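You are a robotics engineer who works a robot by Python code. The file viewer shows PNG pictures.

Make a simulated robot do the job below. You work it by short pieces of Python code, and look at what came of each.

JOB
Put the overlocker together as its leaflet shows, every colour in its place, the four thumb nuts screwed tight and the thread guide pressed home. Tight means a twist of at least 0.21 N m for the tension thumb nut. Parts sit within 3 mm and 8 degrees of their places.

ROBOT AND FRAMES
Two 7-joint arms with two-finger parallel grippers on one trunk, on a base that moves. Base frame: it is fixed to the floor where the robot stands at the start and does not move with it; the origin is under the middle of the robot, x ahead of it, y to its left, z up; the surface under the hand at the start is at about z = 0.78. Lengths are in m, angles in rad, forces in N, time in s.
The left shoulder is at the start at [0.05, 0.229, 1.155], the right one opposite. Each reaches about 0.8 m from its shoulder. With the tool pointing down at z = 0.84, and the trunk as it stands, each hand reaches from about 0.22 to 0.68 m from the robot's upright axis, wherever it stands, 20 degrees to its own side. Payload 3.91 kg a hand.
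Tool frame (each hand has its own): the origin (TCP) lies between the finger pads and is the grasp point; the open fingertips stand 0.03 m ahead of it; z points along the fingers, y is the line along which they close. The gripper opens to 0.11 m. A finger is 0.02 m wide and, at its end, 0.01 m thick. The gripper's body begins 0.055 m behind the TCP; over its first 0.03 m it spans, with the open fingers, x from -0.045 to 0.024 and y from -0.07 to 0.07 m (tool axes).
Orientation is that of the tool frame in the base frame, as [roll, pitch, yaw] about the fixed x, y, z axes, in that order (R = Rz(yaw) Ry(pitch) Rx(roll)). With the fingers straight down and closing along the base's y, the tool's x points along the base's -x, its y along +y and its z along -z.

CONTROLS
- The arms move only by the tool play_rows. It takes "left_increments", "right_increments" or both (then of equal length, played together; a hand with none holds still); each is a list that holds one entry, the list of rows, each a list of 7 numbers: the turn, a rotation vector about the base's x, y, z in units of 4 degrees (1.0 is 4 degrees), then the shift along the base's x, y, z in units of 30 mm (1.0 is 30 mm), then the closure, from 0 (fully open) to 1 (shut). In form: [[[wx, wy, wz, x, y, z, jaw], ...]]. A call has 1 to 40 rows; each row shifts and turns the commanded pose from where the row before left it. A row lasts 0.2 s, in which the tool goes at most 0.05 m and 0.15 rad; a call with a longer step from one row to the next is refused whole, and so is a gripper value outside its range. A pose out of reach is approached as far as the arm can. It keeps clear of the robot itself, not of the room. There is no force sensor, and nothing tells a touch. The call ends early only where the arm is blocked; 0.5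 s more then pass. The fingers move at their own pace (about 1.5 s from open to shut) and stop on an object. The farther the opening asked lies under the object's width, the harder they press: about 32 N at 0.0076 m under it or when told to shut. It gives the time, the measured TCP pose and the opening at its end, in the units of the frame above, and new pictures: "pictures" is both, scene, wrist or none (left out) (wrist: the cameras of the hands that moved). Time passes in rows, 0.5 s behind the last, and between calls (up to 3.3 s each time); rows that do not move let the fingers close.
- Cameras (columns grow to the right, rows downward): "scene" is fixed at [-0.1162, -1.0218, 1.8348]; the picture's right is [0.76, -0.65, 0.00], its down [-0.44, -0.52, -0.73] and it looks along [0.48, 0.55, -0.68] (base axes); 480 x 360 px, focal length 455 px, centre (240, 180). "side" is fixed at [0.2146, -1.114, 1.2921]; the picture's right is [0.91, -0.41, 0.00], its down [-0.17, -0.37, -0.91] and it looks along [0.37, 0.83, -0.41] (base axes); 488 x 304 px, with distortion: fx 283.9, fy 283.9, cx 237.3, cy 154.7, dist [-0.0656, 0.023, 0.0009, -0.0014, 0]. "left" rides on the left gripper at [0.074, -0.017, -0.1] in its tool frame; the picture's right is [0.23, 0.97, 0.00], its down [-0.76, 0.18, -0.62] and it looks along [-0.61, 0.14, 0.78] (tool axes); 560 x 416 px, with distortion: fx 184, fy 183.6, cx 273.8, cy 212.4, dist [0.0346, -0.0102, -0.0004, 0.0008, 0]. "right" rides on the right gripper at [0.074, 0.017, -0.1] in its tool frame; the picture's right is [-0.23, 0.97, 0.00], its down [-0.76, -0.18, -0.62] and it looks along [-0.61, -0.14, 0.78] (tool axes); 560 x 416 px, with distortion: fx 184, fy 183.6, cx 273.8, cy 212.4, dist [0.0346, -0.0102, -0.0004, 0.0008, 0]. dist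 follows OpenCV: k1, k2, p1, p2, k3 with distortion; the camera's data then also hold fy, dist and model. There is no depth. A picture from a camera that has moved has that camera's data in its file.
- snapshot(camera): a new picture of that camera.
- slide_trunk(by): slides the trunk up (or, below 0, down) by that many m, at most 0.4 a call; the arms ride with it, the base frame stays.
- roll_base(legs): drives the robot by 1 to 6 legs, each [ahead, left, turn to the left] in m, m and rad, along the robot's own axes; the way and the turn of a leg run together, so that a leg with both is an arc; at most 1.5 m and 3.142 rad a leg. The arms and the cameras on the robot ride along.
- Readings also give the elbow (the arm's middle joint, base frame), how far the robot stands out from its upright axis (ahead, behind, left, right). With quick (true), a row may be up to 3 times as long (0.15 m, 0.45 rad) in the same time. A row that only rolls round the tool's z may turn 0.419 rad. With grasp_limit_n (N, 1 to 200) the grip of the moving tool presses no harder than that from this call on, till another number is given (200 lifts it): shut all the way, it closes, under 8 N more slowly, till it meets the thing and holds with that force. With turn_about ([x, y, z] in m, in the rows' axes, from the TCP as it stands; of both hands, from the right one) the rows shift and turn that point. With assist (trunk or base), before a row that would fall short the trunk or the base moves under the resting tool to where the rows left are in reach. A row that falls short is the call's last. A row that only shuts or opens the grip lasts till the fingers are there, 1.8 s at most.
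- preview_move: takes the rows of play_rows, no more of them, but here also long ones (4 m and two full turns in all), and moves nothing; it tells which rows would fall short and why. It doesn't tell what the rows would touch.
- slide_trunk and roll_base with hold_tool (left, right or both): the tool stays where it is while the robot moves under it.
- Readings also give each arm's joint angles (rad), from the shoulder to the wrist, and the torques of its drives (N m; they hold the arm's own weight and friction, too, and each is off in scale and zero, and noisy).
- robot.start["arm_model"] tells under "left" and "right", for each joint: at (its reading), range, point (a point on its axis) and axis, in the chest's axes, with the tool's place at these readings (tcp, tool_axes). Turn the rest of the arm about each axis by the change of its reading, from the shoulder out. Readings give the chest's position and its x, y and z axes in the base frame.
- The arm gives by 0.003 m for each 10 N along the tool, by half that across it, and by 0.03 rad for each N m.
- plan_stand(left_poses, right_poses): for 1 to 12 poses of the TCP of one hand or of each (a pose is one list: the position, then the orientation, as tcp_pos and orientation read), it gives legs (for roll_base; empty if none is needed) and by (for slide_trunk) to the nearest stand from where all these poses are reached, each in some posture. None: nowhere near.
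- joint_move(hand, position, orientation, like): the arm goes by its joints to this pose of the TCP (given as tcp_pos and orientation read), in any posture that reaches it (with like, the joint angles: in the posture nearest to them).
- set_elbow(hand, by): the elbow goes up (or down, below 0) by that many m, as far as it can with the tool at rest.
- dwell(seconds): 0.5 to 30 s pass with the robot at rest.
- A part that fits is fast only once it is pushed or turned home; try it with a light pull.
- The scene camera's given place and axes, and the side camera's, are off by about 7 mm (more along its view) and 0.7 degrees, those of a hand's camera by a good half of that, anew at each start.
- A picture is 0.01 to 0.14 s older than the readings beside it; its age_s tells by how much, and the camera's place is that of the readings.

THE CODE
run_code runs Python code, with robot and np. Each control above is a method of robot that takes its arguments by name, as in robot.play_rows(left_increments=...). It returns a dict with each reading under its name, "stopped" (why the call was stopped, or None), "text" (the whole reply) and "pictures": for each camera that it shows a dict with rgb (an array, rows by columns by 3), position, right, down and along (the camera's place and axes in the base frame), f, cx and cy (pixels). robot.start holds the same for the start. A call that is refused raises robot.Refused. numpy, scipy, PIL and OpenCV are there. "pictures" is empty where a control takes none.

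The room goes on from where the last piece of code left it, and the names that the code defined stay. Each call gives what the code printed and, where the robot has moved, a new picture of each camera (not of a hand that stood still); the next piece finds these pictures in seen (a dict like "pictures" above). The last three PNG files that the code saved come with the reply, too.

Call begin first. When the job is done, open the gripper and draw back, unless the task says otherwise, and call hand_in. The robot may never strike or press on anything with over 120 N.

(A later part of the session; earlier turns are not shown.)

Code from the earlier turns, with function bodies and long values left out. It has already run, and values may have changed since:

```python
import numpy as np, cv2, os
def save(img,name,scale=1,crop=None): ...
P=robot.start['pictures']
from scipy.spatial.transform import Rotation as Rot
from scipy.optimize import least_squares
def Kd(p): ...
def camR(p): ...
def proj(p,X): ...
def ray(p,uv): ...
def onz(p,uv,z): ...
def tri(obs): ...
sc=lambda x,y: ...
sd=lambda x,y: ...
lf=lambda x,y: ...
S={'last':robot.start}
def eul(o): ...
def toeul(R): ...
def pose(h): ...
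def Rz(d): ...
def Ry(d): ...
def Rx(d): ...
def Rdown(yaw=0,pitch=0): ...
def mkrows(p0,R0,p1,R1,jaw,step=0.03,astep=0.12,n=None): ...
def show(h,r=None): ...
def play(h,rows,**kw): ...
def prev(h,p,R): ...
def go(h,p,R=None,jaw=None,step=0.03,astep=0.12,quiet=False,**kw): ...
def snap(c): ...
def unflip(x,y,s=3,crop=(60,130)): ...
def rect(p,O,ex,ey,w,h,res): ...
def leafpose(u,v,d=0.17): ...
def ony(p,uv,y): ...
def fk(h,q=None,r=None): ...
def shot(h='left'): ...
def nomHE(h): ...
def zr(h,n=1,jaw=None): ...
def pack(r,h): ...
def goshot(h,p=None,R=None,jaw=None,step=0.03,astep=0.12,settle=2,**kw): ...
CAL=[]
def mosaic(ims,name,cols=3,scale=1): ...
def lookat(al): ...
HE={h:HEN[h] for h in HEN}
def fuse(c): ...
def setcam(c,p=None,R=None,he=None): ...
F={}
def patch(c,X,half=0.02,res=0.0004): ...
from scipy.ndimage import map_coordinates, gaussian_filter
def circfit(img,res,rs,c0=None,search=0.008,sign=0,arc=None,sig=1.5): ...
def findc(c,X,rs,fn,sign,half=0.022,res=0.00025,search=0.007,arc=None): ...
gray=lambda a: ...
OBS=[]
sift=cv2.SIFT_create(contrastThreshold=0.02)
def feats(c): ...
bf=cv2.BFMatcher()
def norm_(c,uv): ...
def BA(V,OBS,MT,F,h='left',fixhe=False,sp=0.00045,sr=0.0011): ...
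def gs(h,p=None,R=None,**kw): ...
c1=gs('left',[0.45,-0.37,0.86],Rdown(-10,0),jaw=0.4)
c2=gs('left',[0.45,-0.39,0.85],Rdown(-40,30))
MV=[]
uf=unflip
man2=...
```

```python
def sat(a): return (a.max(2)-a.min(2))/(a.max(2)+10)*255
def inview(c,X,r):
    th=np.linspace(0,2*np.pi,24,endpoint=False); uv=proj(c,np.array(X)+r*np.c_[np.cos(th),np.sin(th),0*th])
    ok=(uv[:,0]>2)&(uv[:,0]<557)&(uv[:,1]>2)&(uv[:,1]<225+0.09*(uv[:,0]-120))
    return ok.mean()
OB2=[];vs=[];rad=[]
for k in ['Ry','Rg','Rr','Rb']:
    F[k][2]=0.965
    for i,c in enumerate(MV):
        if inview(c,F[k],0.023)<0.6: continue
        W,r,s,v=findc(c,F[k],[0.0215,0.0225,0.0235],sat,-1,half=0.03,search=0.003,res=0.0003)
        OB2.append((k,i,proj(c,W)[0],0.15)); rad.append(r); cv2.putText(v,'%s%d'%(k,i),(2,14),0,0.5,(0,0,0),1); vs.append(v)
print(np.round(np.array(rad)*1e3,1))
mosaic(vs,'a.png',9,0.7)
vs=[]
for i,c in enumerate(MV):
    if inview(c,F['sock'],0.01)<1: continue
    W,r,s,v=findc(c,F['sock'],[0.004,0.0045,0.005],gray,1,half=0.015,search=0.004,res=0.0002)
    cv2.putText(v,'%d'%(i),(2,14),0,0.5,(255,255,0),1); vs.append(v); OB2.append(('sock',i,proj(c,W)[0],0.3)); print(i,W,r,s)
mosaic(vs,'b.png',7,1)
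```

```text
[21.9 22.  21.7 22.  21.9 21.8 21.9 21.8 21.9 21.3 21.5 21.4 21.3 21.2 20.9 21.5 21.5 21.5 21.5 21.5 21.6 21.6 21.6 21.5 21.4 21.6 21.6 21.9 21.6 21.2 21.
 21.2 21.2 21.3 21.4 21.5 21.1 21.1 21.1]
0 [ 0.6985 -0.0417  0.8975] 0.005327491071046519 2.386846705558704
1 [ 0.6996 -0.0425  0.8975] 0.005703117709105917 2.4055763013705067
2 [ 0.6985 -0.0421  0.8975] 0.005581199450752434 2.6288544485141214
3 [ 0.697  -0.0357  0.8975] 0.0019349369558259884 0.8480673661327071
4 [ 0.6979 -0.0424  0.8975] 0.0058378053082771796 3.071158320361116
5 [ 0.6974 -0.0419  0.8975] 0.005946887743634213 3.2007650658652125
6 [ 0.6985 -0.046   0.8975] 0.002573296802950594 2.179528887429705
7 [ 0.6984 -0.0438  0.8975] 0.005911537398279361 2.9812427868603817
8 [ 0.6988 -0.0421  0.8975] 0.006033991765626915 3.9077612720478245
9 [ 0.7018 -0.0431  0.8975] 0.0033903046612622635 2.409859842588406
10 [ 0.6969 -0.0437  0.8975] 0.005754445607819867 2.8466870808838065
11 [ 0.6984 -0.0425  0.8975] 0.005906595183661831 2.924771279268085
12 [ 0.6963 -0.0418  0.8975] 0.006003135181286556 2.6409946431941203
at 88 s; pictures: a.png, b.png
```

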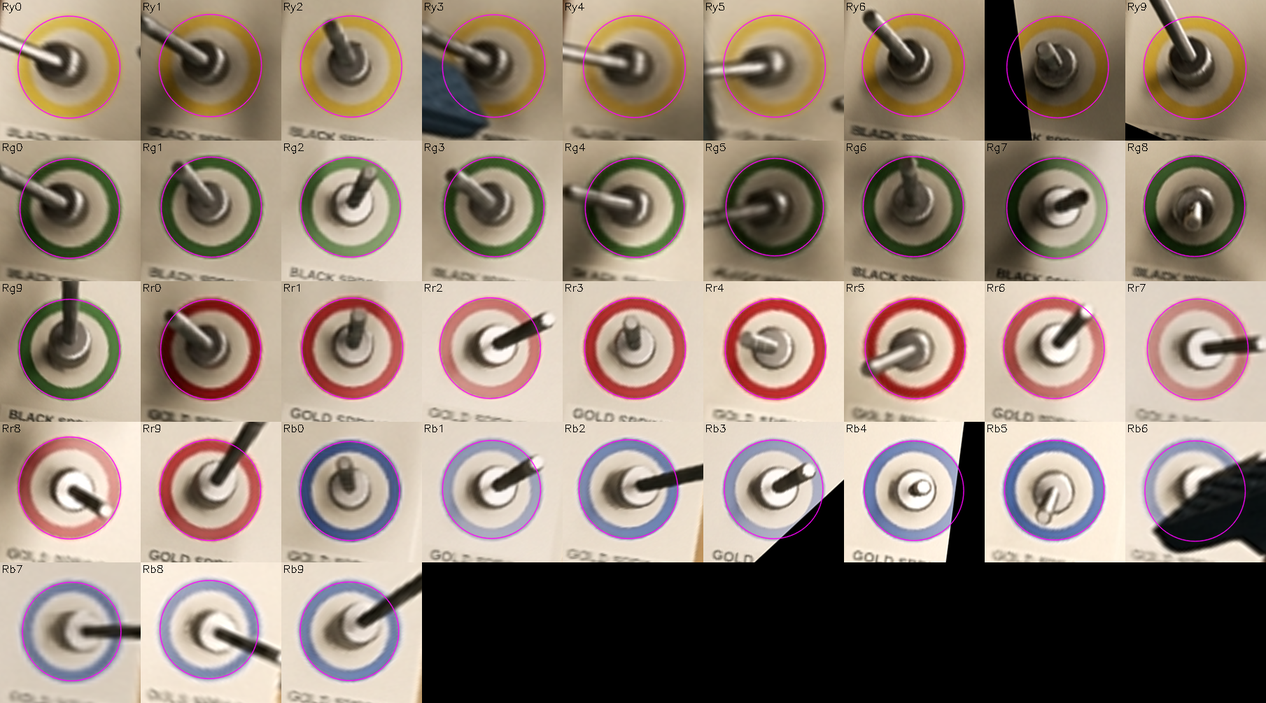

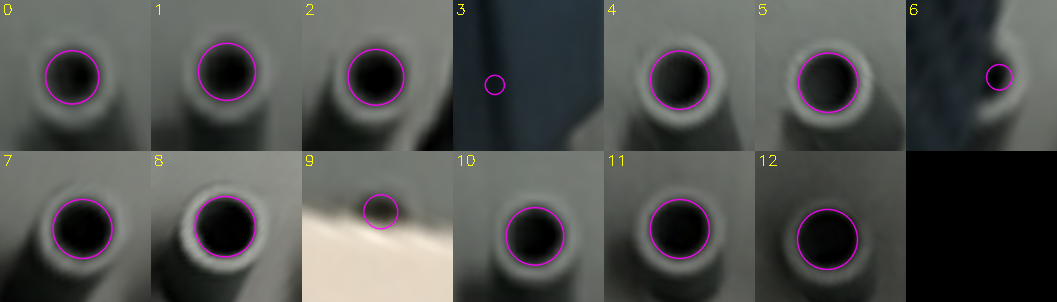

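```python
OB2=[o for o in OB2 if (o[0],o[1]) not in [('sock',3),('sock',6),('sock',9),('Rb',6),('Ry',3)]]
MASK2=np.full((416,560),255,np.uint8)
cv2.fillPoly(MASK2,[np.array([(0,416),(0,365),(70,285),(70,250),(110,215),(165,170),(195,152),(230,156),(225,205),(210,232),(330,248),(315,200),(335,180),(372,200),(392,222),(418,258),(448,268),(465,322),(520,416)])],0)
def matches(V,mask,thr=2.5,off=0,maxper=25):
    FE=[]
    for c in V:
        kp,de=sift.detectAndCompute(cv2.cvtColor(c['rgb'],cv2.COLOR_RGB2GRAY),mask); FE.append((np.array([k.pt for k in kp])-0.25,de))
    MT=[]
    for i in range(len(V)):
        for j in range(i+1,len(V)):
            L=[]
            for m,n in bf.knnMatch(FE[i][1],FE[j][1],k=2):
                if m.distance<0.65*n.distance:
                    a,b=FE[i][0][m.queryIdx],FE[j][0][m.trainIdx]
                    X,e=tri([(V[i],a),(V[j],b)])
                    if np.abs(e).max()<thr and (X-V[i]['position'])@V[i]['along']>0.05: L.append((m.distance,(i+off,j+off,a,b)))
            L.sort(key=lambda t:t[0]); MT+=[l[1] for l in L[:maxper]]
    return MT
V=CAL[:12]+MV
MTa=matches(V,MASK2); print(len(MTa))
OBa=OBS+[(k,i+12,uv,w) for k,i,uv,w in OB2]
he2,_,_,FF2,_=BA(V,OBa,[],F)
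he,pp,RR,FF,SD=BA(V,OBa,MTa,F)
for k in FF: print(k,FF[k],SD[k].round(2),FF2[k])
```

```text
1066
he [ 1.38 -1.55 -1.37 -5.81 -9.04  5.43] sd [0.35 0.3  0.68 1.18 1.44 1.55] res 0.25 1.8  pose [0.63 0.79 0.55 0.31 0.24 0.34]
he [ 1.7  -1.91 -1.06 -7.29 -7.62  5.58] sd [0.24 0.15 0.63 0.75 0.62 0.68] res 0.3 1.8 0.47 pose [0.75 0.89 0.8  0.74 0.8  0.78]
Rb [ 0.5269 -0.1127  0.9648] [0.16 0.22 0.69] [ 0.5269 -0.1126  0.965 ]
Rg [0.5474 0.014  0.9646] [0.18 0.2  0.69] [0.5475 0.014  0.9647]
Rr [ 0.5371 -0.0495  0.9646] [0.16 0.16 0.69] [ 0.5372 -0.0494  0.9648]
Ry [0.5576 0.0772 0.9649] [0.23 0.31 0.71] [0.5578 0.0773 0.9648]
cb [ 0.6352 -0.352   0.8962] [0.75 0.27 0.93] [ 0.6348 -0.3523  0.8969]
cr [ 0.6348 -0.2663  0.8948] [3.27 1.36 2.69] [ 0.632  -0.2676  0.8972]
cy [ 0.6042 -0.4301  0.8961] [0.56 0.27 0.87] [ 0.604  -0.4301  0.8967]
nb [ 0.4174 -0.5256  0.8037] [0.25 0.51 1.08] [ 0.4172 -0.5256  0.8043]
ng [ 0.4    -0.4734  0.8032] [0.25 0.36 1.11] [ 0.3999 -0.4734  0.8038]
nr [ 0.3964 -0.4209  0.8035] [0.25 0.22 1.08] [ 0.3964 -0.421   0.804 ]
sock [ 0.6966 -0.0429  0.8996] [0.42 0.24 0.89] [ 0.6969 -0.0429  0.8991]
at 88 s; pictures: none, as the robot has not moved
```

```python
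HE['left']=he
for c,p,R in zip(V,pp,RR): setcam(c,p,R)
F.update(FF)
for c in CAL[12:]: setcam(c)
def circ(X,r,n=48,R=None):
    th=np.linspace(0,2*np.pi,n+1); P_=r*np.c_[np.cos(th),np.sin(th),0*th]
    if R is not None: P_=P_@R.T
    return np.array(X)+P_
def zoom(c,X,half=40,s=6,lines=(),flip=True,cols=None,uv=None):
    u=proj(c,X)[0] if uv is None else np.array(uv,float); x0,y0=int(round(u[0]))-half,int(round(u[1]))-half
    M=np.array([[s,0,-x0*s+(s-1)/2],[0,s,-y0*s+(s-1)/2]],float)
    im=cv2.warpAffine(c['rgb'],M,(2*half*s,2*half*s),flags=cv2.INTER_CUBIC)
    for i,L in enumerate(lines):
        q=proj(c,L)@M[:,:2].T+M[:,2]
        col=(cols[i] if cols else [(255,0,255),(0,255,255),(0,255,0),(255,128,0)][i%4])
        cv2.polylines(im,[np.round(q*16).astype(np.int32)],False,col,1,cv2.LINE_AA,4)
    return np.ascontiguousarray(im[::-1,::-1]) if flip else im
def vrect(c,X,w=0.05,z0=-0.01,z1=0.05,res=0.0001,grid=0.005):
    """rectify onto the vertical plane through X that faces the camera"""
    X=np.array(X,float); d=X-c['position']; d[2]=0; d/=np.linalg.norm(d); ex=np.array([d[1],-d[0],0])
    im=rect(c,X-ex*w/2+[0,0,z1],ex,np.array([0,0,-1.]),w,z1-z0,res)
    for z in np.arange(np.ceil(z0/grid)*grid,z1,grid):
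        y=int(round((z1-z)/res)); cv2.line(im,(0,y),(14,y),(255,0,255),1); cv2.putText(im,'%.0f'%((X[2]+z)*1e3),(16,y+4),0,0.35,(255,0,255),1)
    for x in np.arange(-4,5)*grid:
        xx=int(round((x+w/2)/res)); cv2.line(im,(xx,0),(xx,20 if x==0 else 8),(255,0,255),1)
    return im
up=lambda X,z:np.array([X[0],X[1],z])
mosaic([vrect(MV[9],up(F[k],0.965),0.04) for k in ['Rg','Rr','Rb']],'a.png',3)
c2=CAL[13]
ims=[zoom(c2,F['d0'],35,6,[circ(up(F['d0'],0.795),0.014),circ(up(F['d0'],0.80),0.0025)]),zoom(c2,F['d4'],35,6,[circ(up(F['d4'],0.795),0.014),circ(up(F['d4'],0.80),0.0025)]),
 zoom(c2,F['nr'],35,6,[circ(F['nr'],0.015),circ(up(F['nr'],0.786),0.015)])]
def fingers(c):
    g=c['gap']/2; L=[]
    for s in (-1,1):
        Pt=np.array([[0.01,s*g,-0.01],[0.01,s*g,0.03],[-0.01,s*g,0.03],[-0.01,s*g,-0.01],[-0.01,s*g,0.03],[-0.01,s*(g+0.01),0.03],[0.01,s*(g+0.01),0.03],[0.01,s*g,0.03]])
        L.append(c['p']+Pt@c['R'].T)
    return L
for s in (-1,1): ims.append(zoom(c2,c2['p']+c2['R']@[0,s*c2['gap']/2,0.025],35,6,fingers(c2)))
mosaic(ims,'b.png',3)
```

```text
at 88 s; pictures: a.png, b.png
```

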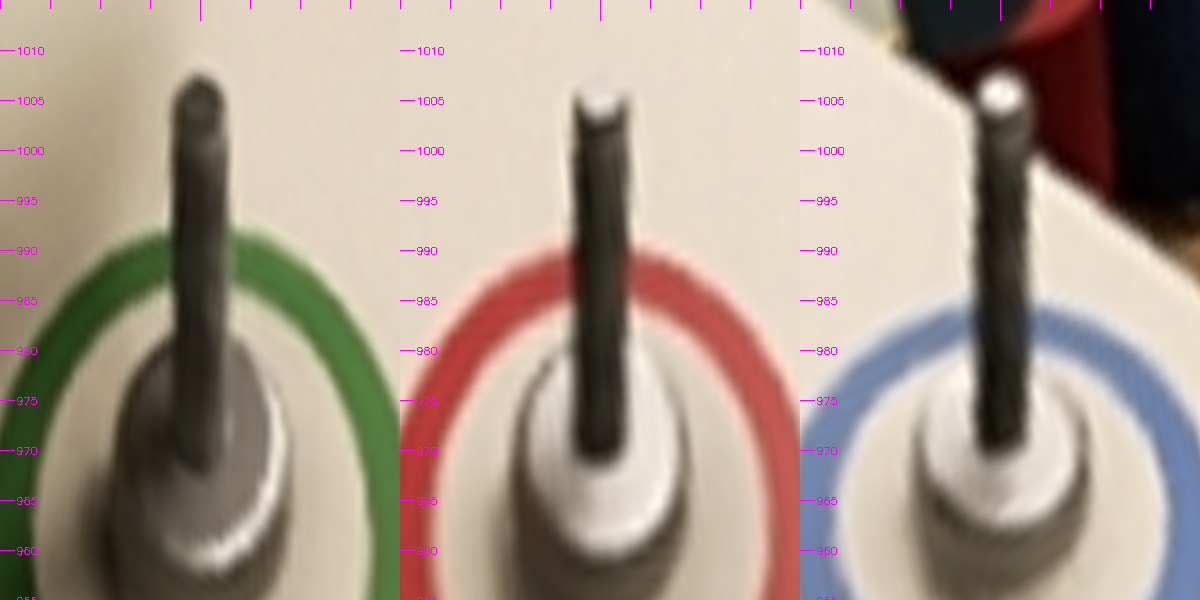

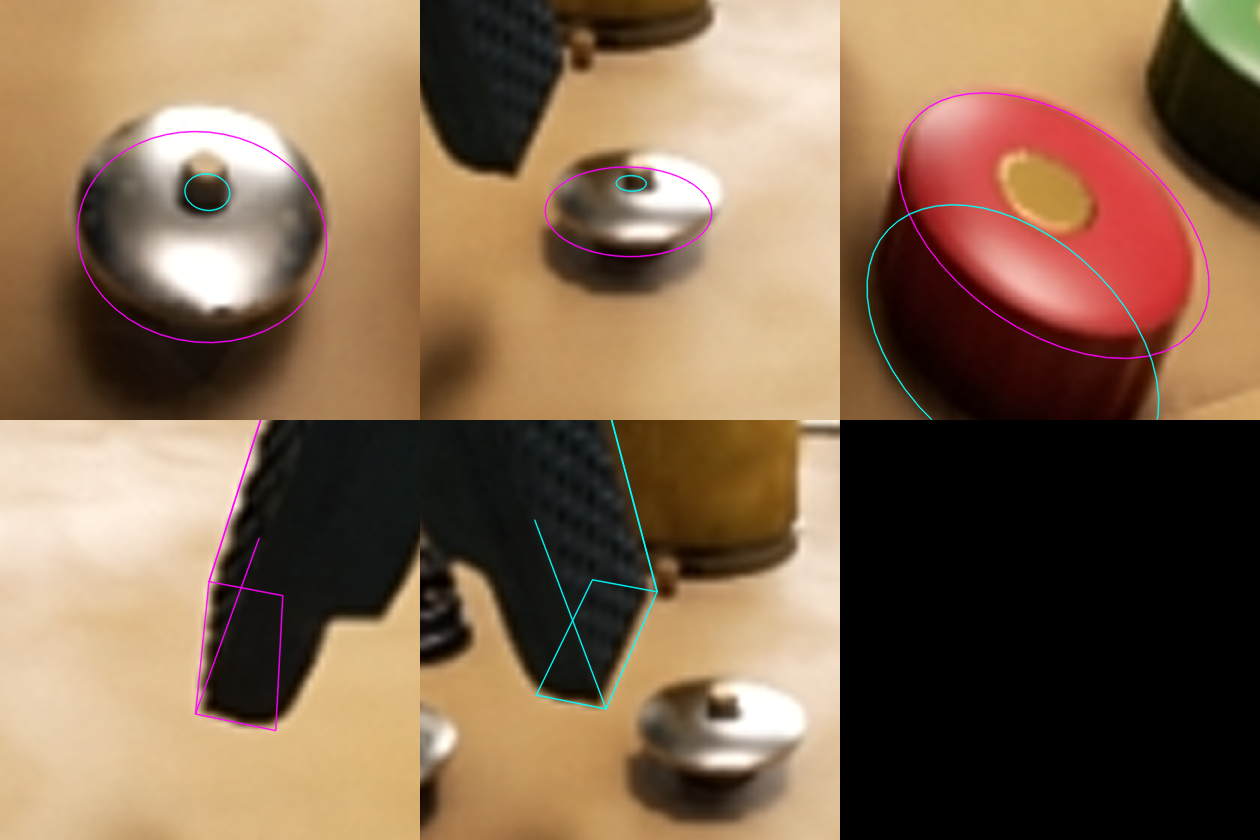

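```python
def discfn(a): return gaussian_filter((a[...,0]-a[...,2])/(a.sum(2)+20)*600,0.5)
vs=[]; DZ={}
for j in range(8):
    k='d%d'%j; obs=[]; rr=[]
    X=up(F[k],0.797)
    for i,c in enumerate(CAL):
        d=X-c['position']; el=np.degrees(np.arcsin(-d[2]/np.linalg.norm(d)))
        if el<55 or inview(c,X,0.017)<1: continue
        uv=proj(c,X)[0]
        if MASK2[int(uv[1]),int(uv[0])]==0: continue
        W,r,s,v=findc(c,X,[0.0135,0.014,0.0145],discfn,1,half=0.02,search=0.003,res=0.0003)
        obs.append((c,proj(c,W)[0])); rr.append(r); vs.append(v)
    Xn,e=tri(obs); DZ[k]=(Xn,obs); print(k,Xn,len(obs),np.round(np.median(rr)*1e3,2),np.abs(e).max(), np.mean([onz(c,u,0.797) for c,u in obs],0))
mosaic(vs,'a.png',10,0.9)
```

```text
d0 [ 0.4299 -0.3824  0.7924] 12 12.65 1.7 [ 0.4299 -0.3825  0.797 ]
d1 [ 0.441  -0.3273  0.7953] 11 14.11 1.6 [ 0.4409 -0.3277  0.797 ]
d2 [ 0.4528 -0.2716  0.7925] 6 13.37 0.9 [ 0.4523 -0.2739  0.797 ]
d3 [ 0.4619 -0.2166  0.7952] 2 13.99 0.2 [ 0.4617 -0.2176  0.797 ]
d4 [ 0.5005 -0.3982  0.7944] 12 13.05 1.6 [ 0.4998 -0.3981  0.797 ]
d5 [ 0.5113 -0.3427  0.7944] 12 13.4 0.6 [ 0.5105 -0.3431  0.797 ]
d6 [ 0.5223 -0.2867  0.7943] 6 13.38 0.3 [ 0.5213 -0.2877  0.797 ]
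d7 [ 0.537  -0.2297  0.7904] 3 14.39 1.0 [ 0.5342 -0.2327  0.797 ]
at 88 s; pictures: a.png
```

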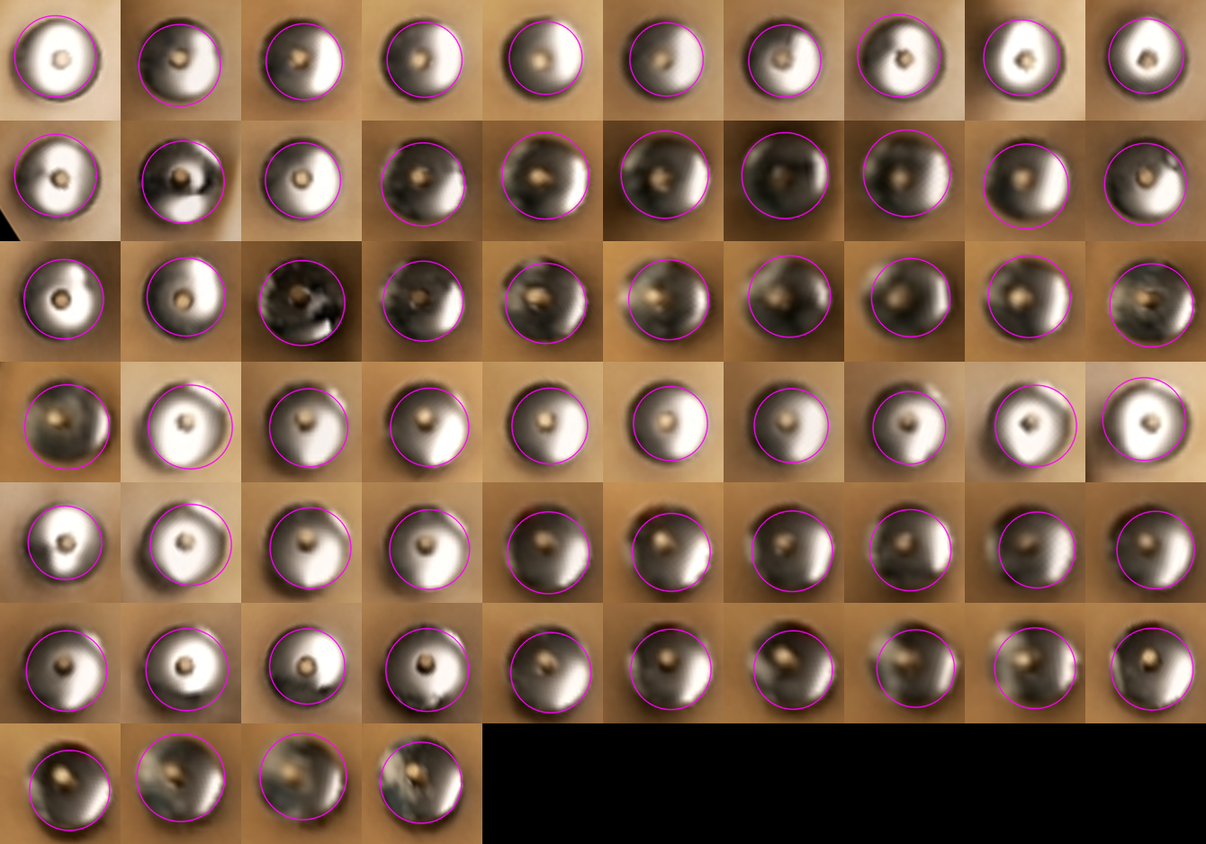

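```python
vs=[]; PO=[]
brown=lambda a:a[...,0]-a[...,2]
for j in range(8):
    k='d%d'%j; obs=[]
    X=up(DZ[k][0],0.803) if j!=7 else np.array([0.533,-0.232,0.803])
    for i,c in enumerate(CAL):
        d=X-c['position']
        if np.linalg.norm(d)>0.30 or inview(c,X,0.008)<1: continue
        uv=proj(c,X)[0]
        if MASK2[int(uv[1]),int(uv[0])]==0: continue
        W,r,s,v=findc(c,X,[0.0022],brown,-1,half=0.01,search=0.003,res=0.0002)
        obs.append((c,proj(c,W)[0])); vs.append(v); PO.append((j,c,proj(c,W)[0]))
    Xn,e=tri(obs); print(k,Xn,len(obs),np.abs(e).max())
def gridp(x,j): 
    a=x[3]; return np.array([x[0]+(j%4)*x[4]*np.sin(a)+(j//4)*x[5]*np.cos(a),x[1]+(j%4)*x[4]*np.cos(a)-(j//4)*x[5]*np.sin(a),x[2]])
sol=least_squares(lambda x:np.concatenate([proj(c,gridp(x,j))[0]-uv for j,c,uv in PO]),[0.43,-0.382,0.803,0.195,0.0565,0.072],loss='soft_l1',f_scale=0.3)
print(sol.x,np.degrees(sol.x[3]),np.median(np.abs(sol.fun)))
PEG=[gridp(sol.x,j) for j in range(8)]; print(np.array(PEG))
mosaic(vs,'a.png',12,1)
mosaic([vrect(c2,up(PEG[j],0.79),0.04,-0.015,0.025) for j in (0,1,4,5)]+[vrect(CAL[12],up(PEG[j],0.79),0.04,-0.015,0.025) for j in (0,1)],'b.png',3)
```

```text
d0 [ 0.4298 -0.3828  0.8022] 13 1.5
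d1 [ 0.4409 -0.3277  0.8026] 10 1.3
d2 [ 0.452  -0.2729  0.8036] 5 0.5
d3 [ 0.4635 -0.2173  0.8027] 2 0.2
d4 [ 0.5002 -0.3971  0.8024] 13 0.6
d5 [ 0.5118 -0.3421  0.8024] 11 0.7
d6 [ 0.5227 -0.2871  0.8033] 4 0.3
d7 [ 0.4122 -0.3467  1.0752] 1 0.0
[ 0.4296 -0.3826  0.803   0.2027  0.0562  0.072 ] 11.61144328075528 0.2154194994543417
[[ 0.4296 -0.3826  0.803 ]
 [ 0.4409 -0.3276  0.803 ]
 [ 0.4522 -0.2725  0.803 ]
 [ 0.4635 -0.2175  0.803 ]
 [ 0.5002 -0.3971  0.803 ]
 [ 0.5115 -0.3421  0.803 ]
 [ 0.5228 -0.287   0.803 ]
 [ 0.5341 -0.232   0.803 ]]
at 88 s; pictures: a.png, b.png
```

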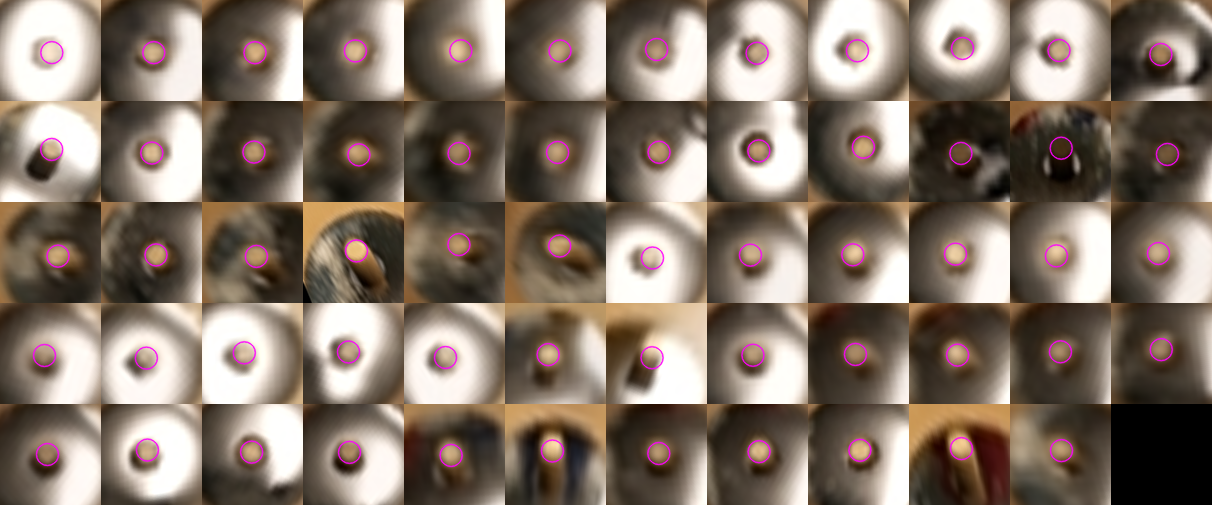

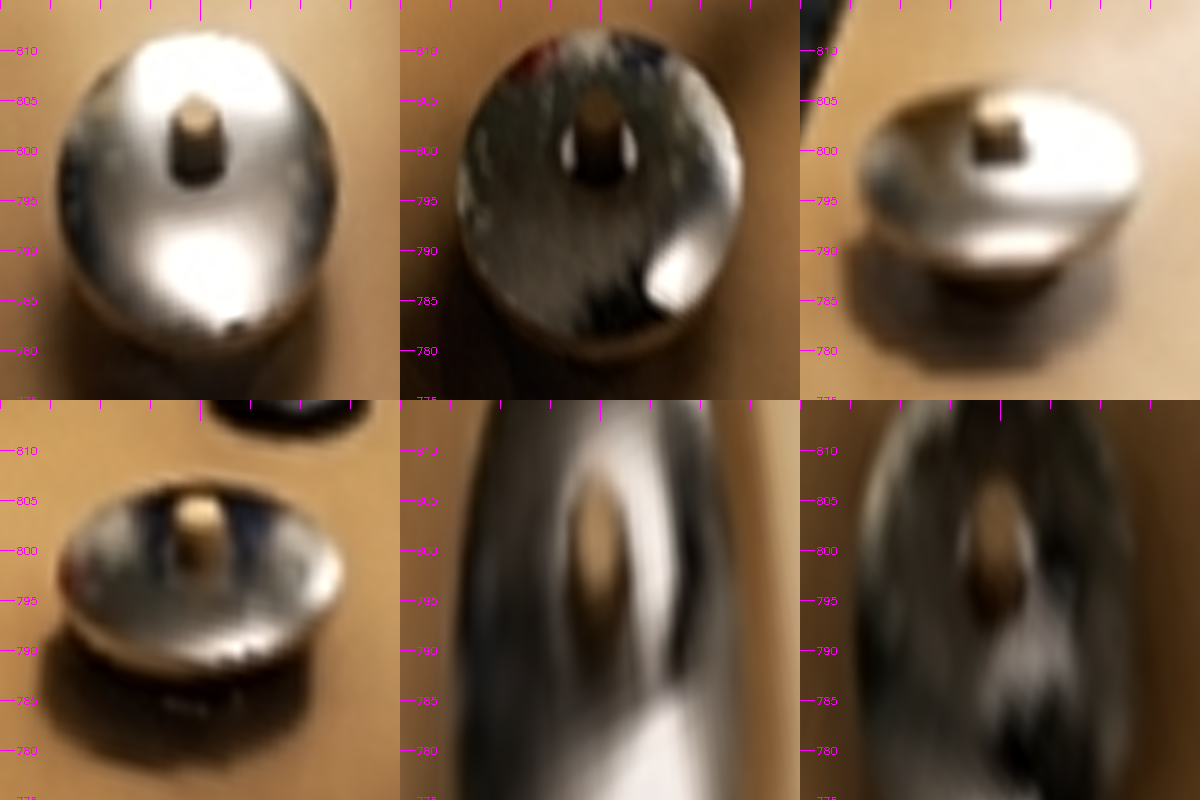

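```python
def pose(h):
    r=S['last']
    if S.get('fix') is not None and S['fix'][0] is r and S['fix'][1]==h: return S['fix'][2].copy(),S['fix'][3].copy()
    if h in r.get('pictures',{}):
        c=fuse(pack(r,h)); return c['p'],c['R']
    pts,Rf=fk(h); return (np.array(r[h+'_tcp_pos'])+0.6*pts[-1])/1.6, Rot.from_matrix([eul(r[h+'_orientation']),Rf]).mean(weights=[1,0.6]).as_matrix()
def jw(gap): return float(np.clip(1-gap/0.11,0,1))
R10=Rdown(-10,0)
def err(c,p,R): return np.round((c['p']-p)*1e3,1),np.round(Rot.from_matrix(c['R']@R.T).as_rotvec()*1e3,1)
go('left',[0.55,-0.25,1.07],R10,step=0.04)
go('left',up(PEG[0],0.95),R10,jaw=jw(0.05),step=0.04)
c=gs('left',up(PEG[0],0.85),R10); print(err(c,up(PEG[0],0.85),R10))
W,r,s,v=findc(c,PEG[0],[0.0022],brown,-1,half=0.01,search=0.003,res=0.0002); print((W-PEG[0])*1e3)
c=gs('left',up(PEG[0],0.8215),R10,step=0.01); print(err(c,up(PEG[0],0.8215),R10))
W,r,s,v=findc(c,PEG[0],[0.0022],brown,-1,half=0.01,search=0.003,res=0.0002); print((W-PEG[0])*1e3)
save(zoom(c,PEG[0],60,7,fingers(c)+[circ(up(PEG[0],0.797),0.014),circ(PEG[0],0.0022)]),'a.png')
print(S['last']['left_joint torques'])
```

```text
left t 90.1 pos [0.5501, -0.2488, 1.0709] ori [3.141, 0.003, 2.97] gap 0.0883 q [1.461, 1.14, -1.093, 1.696, 1.567, -1.951, 0.873] stopped None
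left t 91.9 pos [0.4305, -0.3839, 0.9517] ori [-3.137, 0.0, 2.972] gap 0.0504 q [1.222, 0.88, -1.22, 2.03, 1.407, -1.733, 1.426] stopped None
(array([-0.3,  0.2, -1.5]), array([-3.3,  0.6, -5.9]))
[-0.0118 -0.2477  0.    ]
(array([1.2, 0.4, 0.8]), array([ 3.5, -2.6, -0.1]))
[0.8336 0.5677 0.    ]
[8.94, 2.35, 6.43, 4.16, 0.13, 0.32, 0.07]
at 95 s; pictures: scene, left, side, a.png
```

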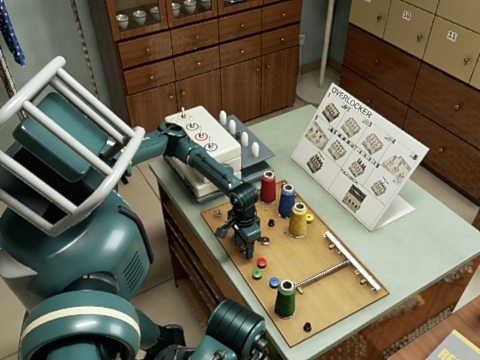

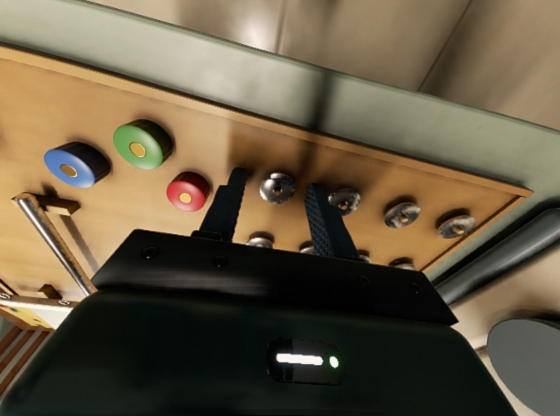

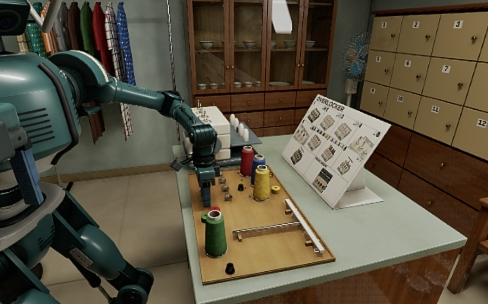

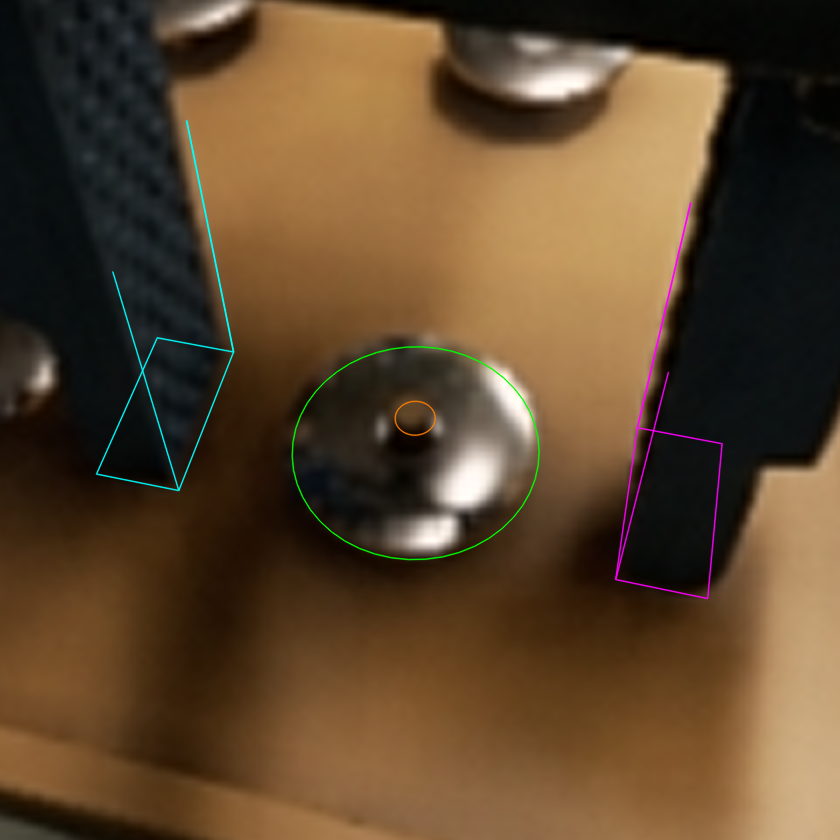

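```python
ma=np.radians(-9.18); mx=np.array([np.cos(ma),np.sin(ma),0]); my=np.array([-np.sin(ma),np.cos(ma),0]); MO=up((F['Ry']+F['Rb']+F['Rg']+F['Rr'])/4,0)
def m2w(a,b,z): return MO+a*mx+b*my+np.array([0,0,z])
def w2m(X): d=np.array(X)-MO; return np.array([d@mx,d@my,d[2]])
for n,i,uv in [('front right',0,uf(735,700)),('back right',0,uf(773,312)),('back left',0,uf(245,215)),('front left',1,uf(170,535))]:
    print(n,w2m(onz(MV[i],uv,0.962)))
for k in ['Ry','Rg','Rr','Rb','sock','py','pg','pr','pb']: print(k,w2m(F[k]))
print([w2m(p) for p in PEG])
def clear(h='left'):
    P_=fk(h)[0]; seg=np.vstack([np.linspace(P_[i],P_[i+1],12) for i in (1,2,3,4)])
    q=np.array([w2m(x) for x in seg]); lo=np.array([-0.06,-0.135,0.78]); hi=np.array([0.10,0.135,1.005])
    return np.linalg.norm(np.maximum(np.maximum(lo-q,q-hi),0),axis=1).min()
print(fk('left')[0],clear())
```

```text
front right [-0.0523 -0.1347  0.962 ]
back right [ 0.0801 -0.1339  0.962 ]
back left [0.0819 0.1323 0.962 ]
front left [-0.0532  0.1289  0.962 ]
Ry [-0.      0.0962  0.9649]
Rg [0.     0.0321 0.9646]
Rr [-0.     -0.0321  0.9646]
Rb [-0.     -0.0962  0.9648]
sock [ 0.1564 -0.0002  0.8996]
py [0.1594 0.1102 0.9249]
pg [0.162  0.044  0.9206]
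pr [ 0.1567 -0.0418  0.9268]
pb [ 0.1603 -0.1079  0.9227]
[array([-0.053 , -0.3782,  0.803 ]), array([-0.0506, -0.3221,  0.803 ]), array([-0.0482, -0.2659,  0.803 ]), array([-0.0459, -0.2098,  0.803 ]), array([ 0.019 , -0.3813,  0.803 ]), array([ 0.0214, -0.3251,  0.803 ]), array([ 0.0237, -0.269 ,  0.803 ]), array([ 0.0261, -0.2128,  0.803 ])]
[[ 0.1012 -0.2452  1.1536]
 [ 0.132  -0.1887  1.1536]
 [ 0.2109 -0.1519  1.1208]
 [ 0.4018 -0.0844  1.0401]
 [ 0.423  -0.1791  1.0258]
 [ 0.4293 -0.3826  1.0124]
 [ 0.4295 -0.3824  0.9574]
 [ 0.4299 -0.382   0.8224]] 0.05204877383830545
at 95 s; pictures: none, as the robot has not moved
```

```python
c=gs('left',up(PEG[0],0.8215)+[0.0004,0,0],R10,settle=1); print(err(c,up(PEG[0],0.8215),R10))
r=play('left',zr('left',1,1.0)+zr('left',3,1.0),grasp_limit_n=15,pictures='wrist'); cg=fuse(pack(r,'left')); show('left')
p0,_=pose('left')
go('left',p0+[0,0,0.015],step=0.005)
ch=gs('left',up(PEG[0],0.93),R10); show('left')
def tool(c,t): return c['p']+c['R']@np.array(t)
ims=[zoom(x,tool(x,[0,0,0.0245]),35,8,[circ(tool(x,[0,0,0.0245]),0.014,R=x['R']),circ(tool(x,[0,0,0.0225]),0.003,R=x['R'])]) for x in (cg,ch)]
mosaic(ims,'a.png',2)
r=robot.slide_trunk(by=0.08); S['last']=r; show('left'); print(r['left_elbow'],r['chest position'])
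r=robot.set_elbow(hand='left',by=0.1); S['last']=r; show('left'); print(r['left_elbow'],r['chest position'])
```

```text
(array([ 0.2, -0. , -0.4]), array([ 2.1, -2.2,  0.3]))
left t 97.4 pos [0.4292, -0.3828, 0.8221] ori [3.139, 0.002, 2.966] gap 0.0273 q [1.002, 0.85, -1.34, 1.923, 1.152, -1.508, 1.37] stopped None
left t 98.4 pos [0.4285, -0.3824, 0.8368] ori [3.14, 0.002, 2.966] gap 0.0273 q [1.023, 0.86, -1.321, 1.948, 1.18, -1.539, 1.375] stopped None
left t 99.6 pos [0.4301, -0.3828, 0.9305] ori [-3.137, -0.002, 2.966] gap 0.0273 q [1.182, 0.885, -1.22, 2.03, 1.374, -1.71, 1.414] stopped None
left t 101.2 pos [0.4308, -0.3824, 1.0111] ori [-3.137, -0.002, 2.966] gap 0.0273 q [1.171, 0.881, -1.213, 2.026, 1.367, -1.712, 1.41] stopped None
[0.4166, -0.0829, 1.1606] [-0.0191, -0.3645, 1.2371]
left t 102.7 pos [0.4307, -0.3822, 1.0115] ori [-3.137, -0.002, 2.966] gap 0.0273 q [1.691, 0.897, -1.834, 2.028, 1.567, -1.381, 1.447] stopped None
[0.4262, -0.0872, 1.256] [-0.0192, -0.3643, 1.2371]
at 103 s; pictures: scene, right, left, side, a.png
```

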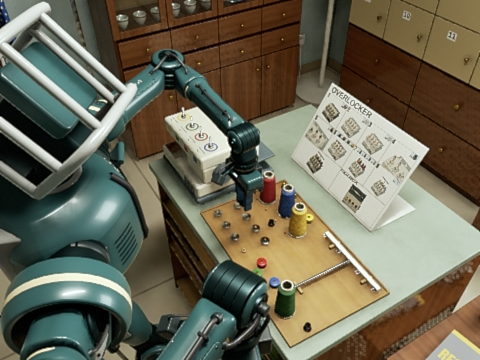

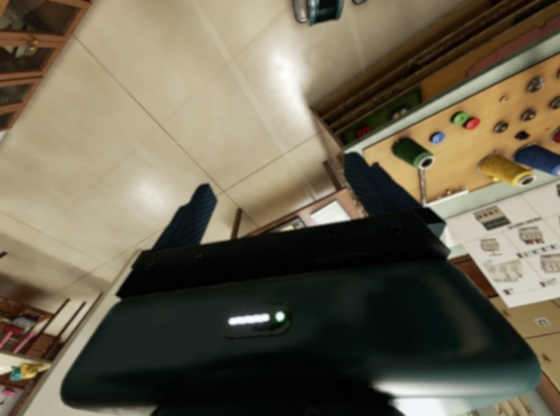

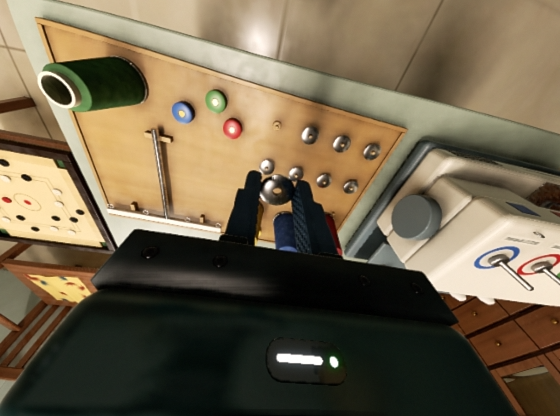

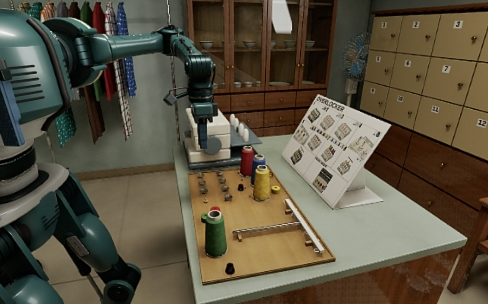

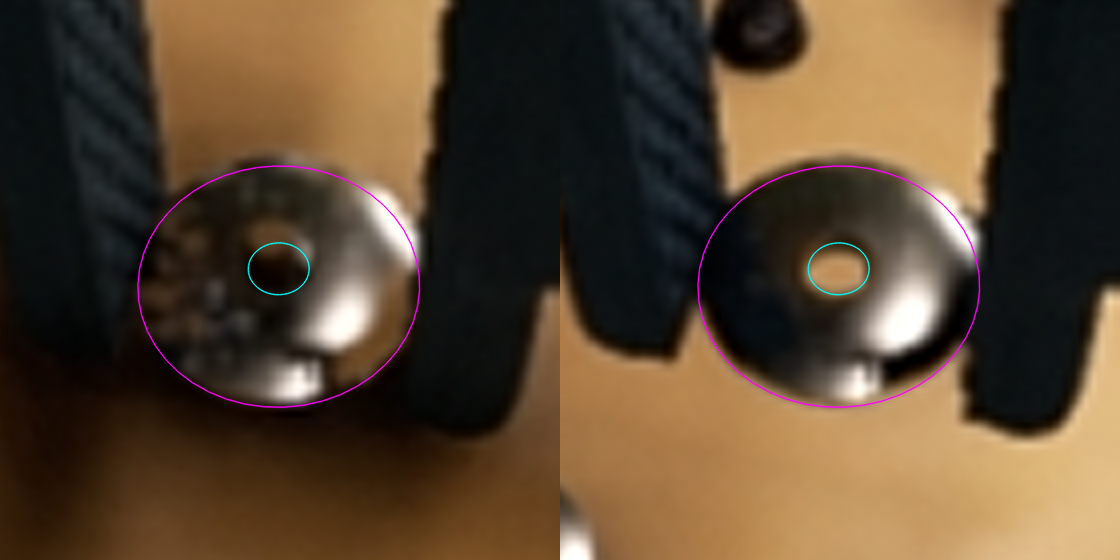

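```python
c=gs('left',None,R10); 
print('red nut now',onz(c,(233,128),0.8035),'green',onz(c,(216,100),0.8035)-F['ng'],'blue',onz(c,(182,112),0.8035)-F['nb'])
def topview(c,z=0.8,x0=0.30,x1=0.75,y0=-0.75,y1=-0.15,res=0.0008):
    return rect(c,np.array([x1,y1,z]),np.array([0,-1.,0]),np.array([-1.,0,0]),y1-y0,x1-x0,res)
mosaic([topview(CAL[1]),topview(c)],'a.png',2)
a=snap('side')['rgb']; b=P['side']['rgb']
mosaic([b[90:290,170:350],a[90:290,170:350]],'b.png',2,3.5)
```

```text
red nut now [ 0.4355 -0.4481  0.8035] green [-0.0006  0.0048  0.0003] blue [ 0.0001  0.0045 -0.0002]
at 103 s; pictures: scene, side, a.png, b.png
```

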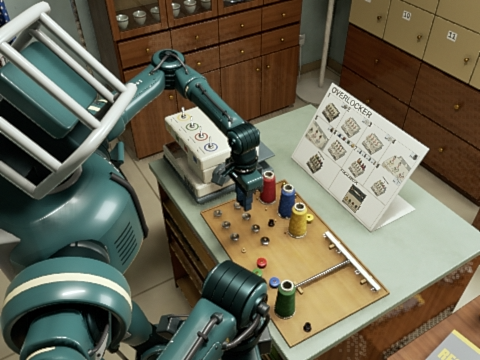

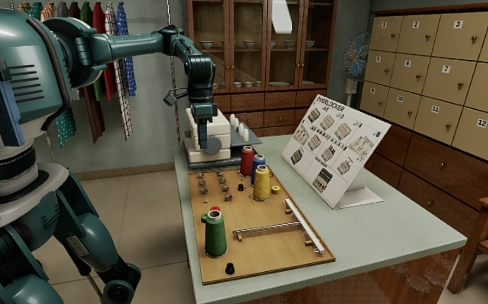

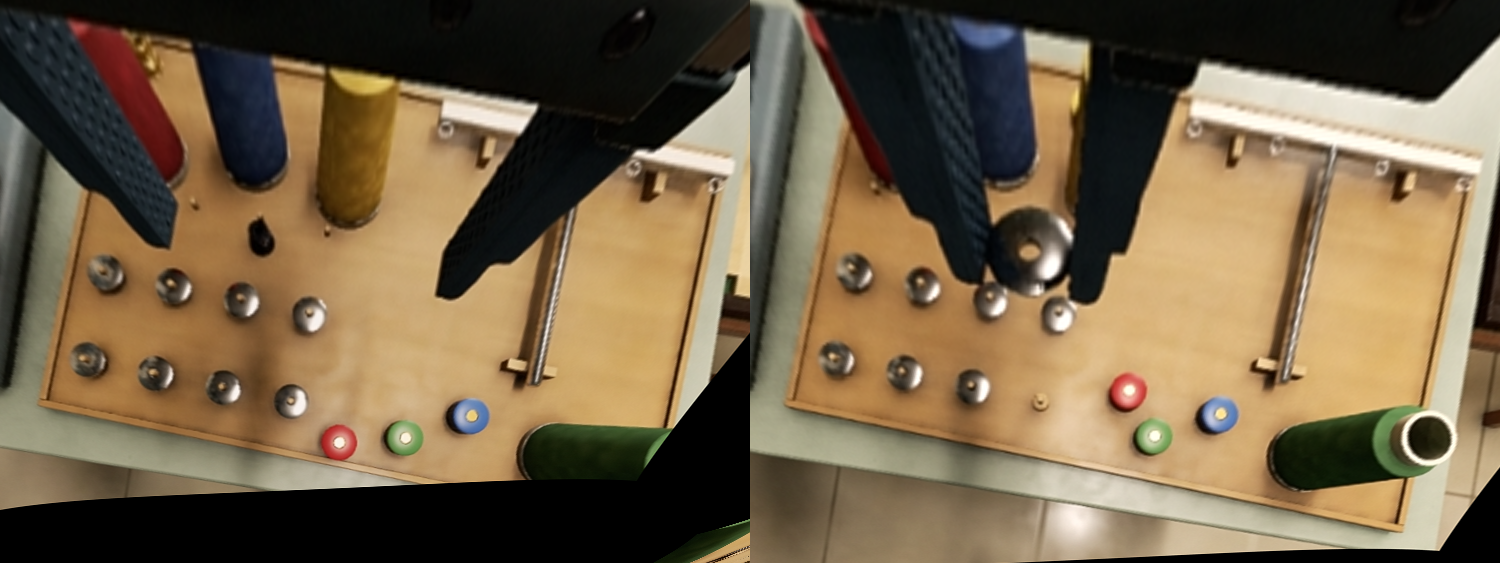

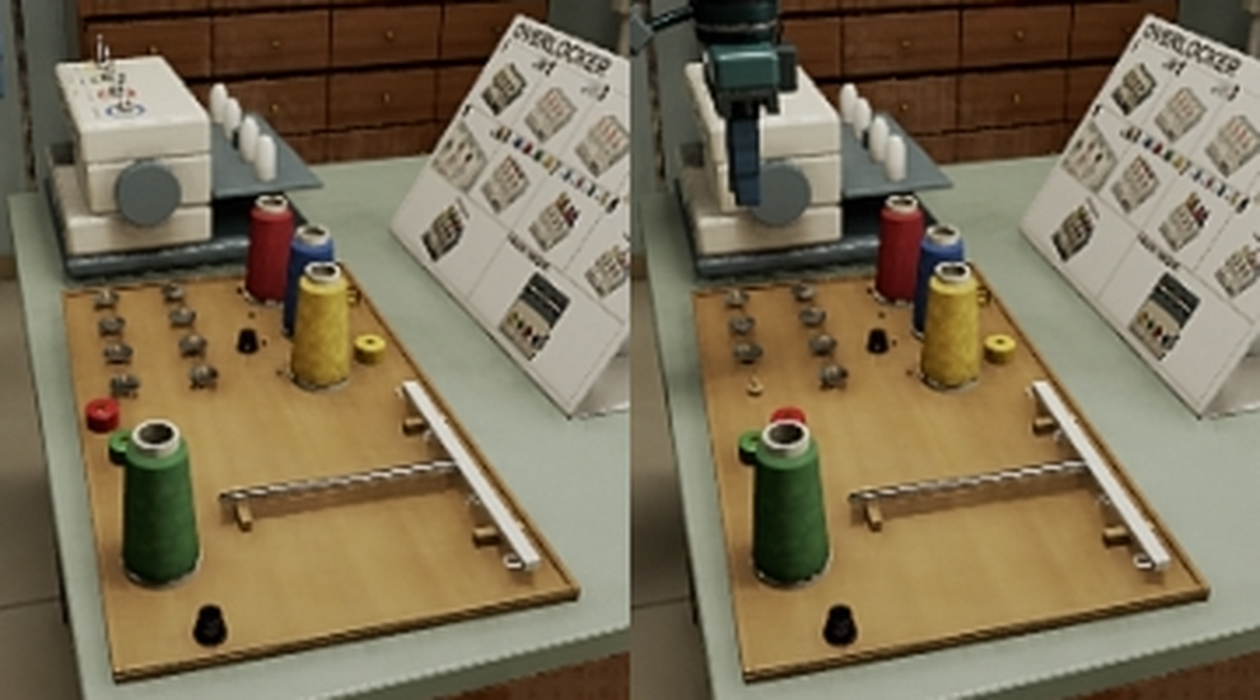

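```python
RZ=0.9647; TIP=1.005
for k in ['Ry','Rg','Rr','Rb']: F[k][2]=RZ
def occl(c,X,extra=()):
    """True where the line of sight to X passes the hand (fingers, body) or a held part"""
    X=np.atleast_2d(X); o=c['R'].T@(c['position']-c['p']); T=(X-c['p'])@c['R']; out=np.zeros(len(X),bool); g=c['gap']/2
    for s in np.linspace(0.1,1,120):
        Q=o+(T-o)*s; ay=np.abs(Q[:,1])
        out|=(np.abs(Q[:,0])<0.013)&(Q[:,2]<0.032)&(ay>g-0.002)&(ay<g+np.where(Q[:,2]>0.012,0.015,0.025))
        out|=(Q[:,0]<0.027)&(Q[:,0]>-0.05)&(Q[:,2]<-0.05)&(ay<0.075)
        for rad,z0,z1 in extra: out|=(np.hypot(Q[:,0],Q[:,1])<rad)&(Q[:,2]>z0)&(Q[:,2]<z1)
    uv=proj(c,X); out|=(uv[:,0]<2)|(uv[:,0]>557)|(uv[:,1]<2)|(uv[:,1]>413)
    return out
def ringpts(c,k,extra=(),stack=0.005,srad=0.015):
    """edge points (pixels) of ring k, outer and inner"""
    X=F[k]; th=np.radians(np.arange(0,360,6.)); U=np.c_[np.cos(th),np.sin(th),0*th]; out=[]
    rs=np.arange(-0.003,0.00301,0.0001); S_=sat(c['rgb'].astype(float))
    for r0,sg in ((0.0215,-1),):
        Pw=X+r0*U; bad=occl(c,X+(r0+0.002)*U,extra)|occl(c,X+(r0-0.003)*U,extra)
        for kk in ['Ry','Rg','Rr','Rb']:
            for s in np.linspace(0,0.4,40):
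                Q=Pw+(c['position']-Pw)*s; d=np.hypot(*(Q-F[kk])[:,:2].T); hh=Q[:,2]-RZ
                st=STK[kk]
                bad|=((d<0.006)&(hh<0.043))|((d<0.018)&(hh<st)&(hh>0.004))
        for i in np.where(~bad)[0]:
            uv=proj(c,X+(r0+rs)[:,None]*U[i]); pr=map_coordinates(S_,[uv[:,1],uv[:,0]],order=1)
            g=np.gradient(gaussian_filter(pr,5))*sg; j=g.argmax()
            if 3<j<len(rs)-4 and g[j]>0.4: out.append((k,r0,uv[j]))
    return out
STK={k:0.0 for k in ['Ry','Rg','Rr','Rb']}
def refine(c,extra=(),verbose=True,sp=0.0007,sr=0.0012):
    c=fuse(c); p0,R0=c['p'].copy(),c['R'].copy()
    pts=[]
    for k in STK:
        if np.linalg.norm(F[k]-c['position'])<0.25: pts+=ringpts(c,k,extra)
    if len(pts)<20: print('few ring points',len(pts)); return c
    N=norm_(c,[p[2] for p in pts]); Xc=np.array([F[p[0]] for p in pts]); t,Rh=HE[c['hand']]
    ks=sorted({p[0] for p in pts}); ki=np.array([ks.index(p[0]) for p in pts])
    def f(x):
        R=Rot.from_rotvec(x[3:6]*sr).as_matrix()@R0; o=p0+x[:3]*sp+R@t; d=N@(R@Rh).T
        W=o+d*((RZ-o[2])/d[:,2])[:,None]; e=(np.hypot(*(W-Xc)[:,:2].T)-0.0215-x[6:][ki]*0.0003)/0.0006
        return np.r_[np.sign(e)*np.sqrt(np.log1p(e*e)),x]
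    s=least_squares(f,np.zeros(6+len(ks))); x=s.x
    c['p']=p0+x[:3]*sp; c['R']=Rot.from_rotvec(x[3:6]*sr).as_matrix()@R0; setcam(c)
    if verbose: print('refine',{k:int((ki==i).sum()) for i,k in enumerate(ks)},'dp',(x[:3]*sp*1e3).round(2),'dr',(x[3:6]*sr*1e3).round(1),'res',(np.median(np.abs(s.fun[:len(pts)]))*0.6).round(2))
    S['fix']=(S['last'],c['hand'],c['p'],c['R']); return c
def findt(c,T,rs,fn,sign,half=0.018,res=0.0002,search=0.003,arc=None):
    """circle in the tool's xy plane round tool point T; picture up = -x tool"""
    T=np.array(T,float); ex=-c['R'][:,1]; ey=c['R'][:,0]
    im=rect(c,tool(c,T)-half*ex-half*ey,ex,ey,2*half+res/2,2*half+res/2,res)
    ctr,r,s=circfit(fn(im.astype(float)),res,rs,sign=sign,search=search,arc=arc)
    v=im.copy(); cv2.circle(v,(int(ctr[0]*16),int(ctr[1]*16)),int(r/res*16),(255,0,255),1,cv2.LINE_AA,4)
    return T+np.array([ctr[1]*res-half,-(ctr[0]*res-half),0]),r,s,v
for x in (ch,):
    a=findt(x,[0,0,0.0245],[0.0025,0.003],gray,-1); b=findt(x,[0,0,0.0245],[0.0135,0.014],gray,1,arc=np.r_[50:131:4,230:311:4]); print(a[:3],b[:3])
go('left',[0.45,-0.33,1.06],R10)
go('left',up(F['Ry'],1.06),R10,step=0.04)
c=refine(gs('left',up(F['Ry'],1.04),R10),[(0.016,0.02,0.029)])
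a2=findt(c,[0,0,0.0245],[0.0025,0.003],gray,-1); b2=findt(c,[0,0,0.0245],[0.0135,0.014],gray,1,arc=np.r_[50:131:4,230:311:4]); print(a2[:3],b2[:3])
print((tool(c,a[0])-up(F['Ry'],TIP))*1e3); show('left')
mosaic([a[3],b[3],a2[3],b2[3]],'a.png',4,1.5)
def postlines(k): return [circ(F[k],0.0215),circ(up(F[k],0.9715),0.0085),np.array([up(F[k],0.9715),up(F[k],TIP)])]
save(zoom(c,up(F['Ry'],1.0),60,7,postlines('Ry')),'b.png')
```

```text
(array([-0.0006,  0.0004,  0.0245]), np.float64(0.0027406449955173317), np.float64(3.530378593721553)) (array([-0.001 ,  0.002 ,  0.0245]), np.float64(0.013420516994401329), np.float64(2.8485065722786325))
left t 105.1 pos [0.4507, -0.3309, 1.0591] ori [3.138, -0.004, 2.967] gap 0.0273 q [1.78, 1.073, -1.78, 2.058, 1.649, -1.506, 1.297] stopped None
left t 107.9 pos [0.5568, 0.078, 1.0616] ori [-3.14, -0.002, 2.964] gap 0.0273 q [1.726, 1.719, -1.627, 1.346, 1.527, -1.665, -0.051] stopped None
refine {'Rg': 53, 'Rr': 54, 'Ry': 37} dp [ 0.34  0.43 -0.94] dr [ 0.1 -0.1  0.2] res 0.08
(array([-0.0006,  0.    ,  0.0245]), np.float64(0.002974691051140157), np.float64(4.1749384062392005)) (array([-0.0012,  0.0006,  0.0245]), np.float64(0.01396326014385689), np.float64(4.394549103844973))
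[-0.1331  1.6583 10.7281]
left t 108.7 pos [0.5557, 0.0778, 1.0418] ori [-3.14, -0.002, 2.966] gap 0.0273 q [1.695, 1.724, -1.665, 1.347, 1.548, -1.597, -0.051] stopped None
at 109 s; pictures: scene, left, side, a.png, b.png
```

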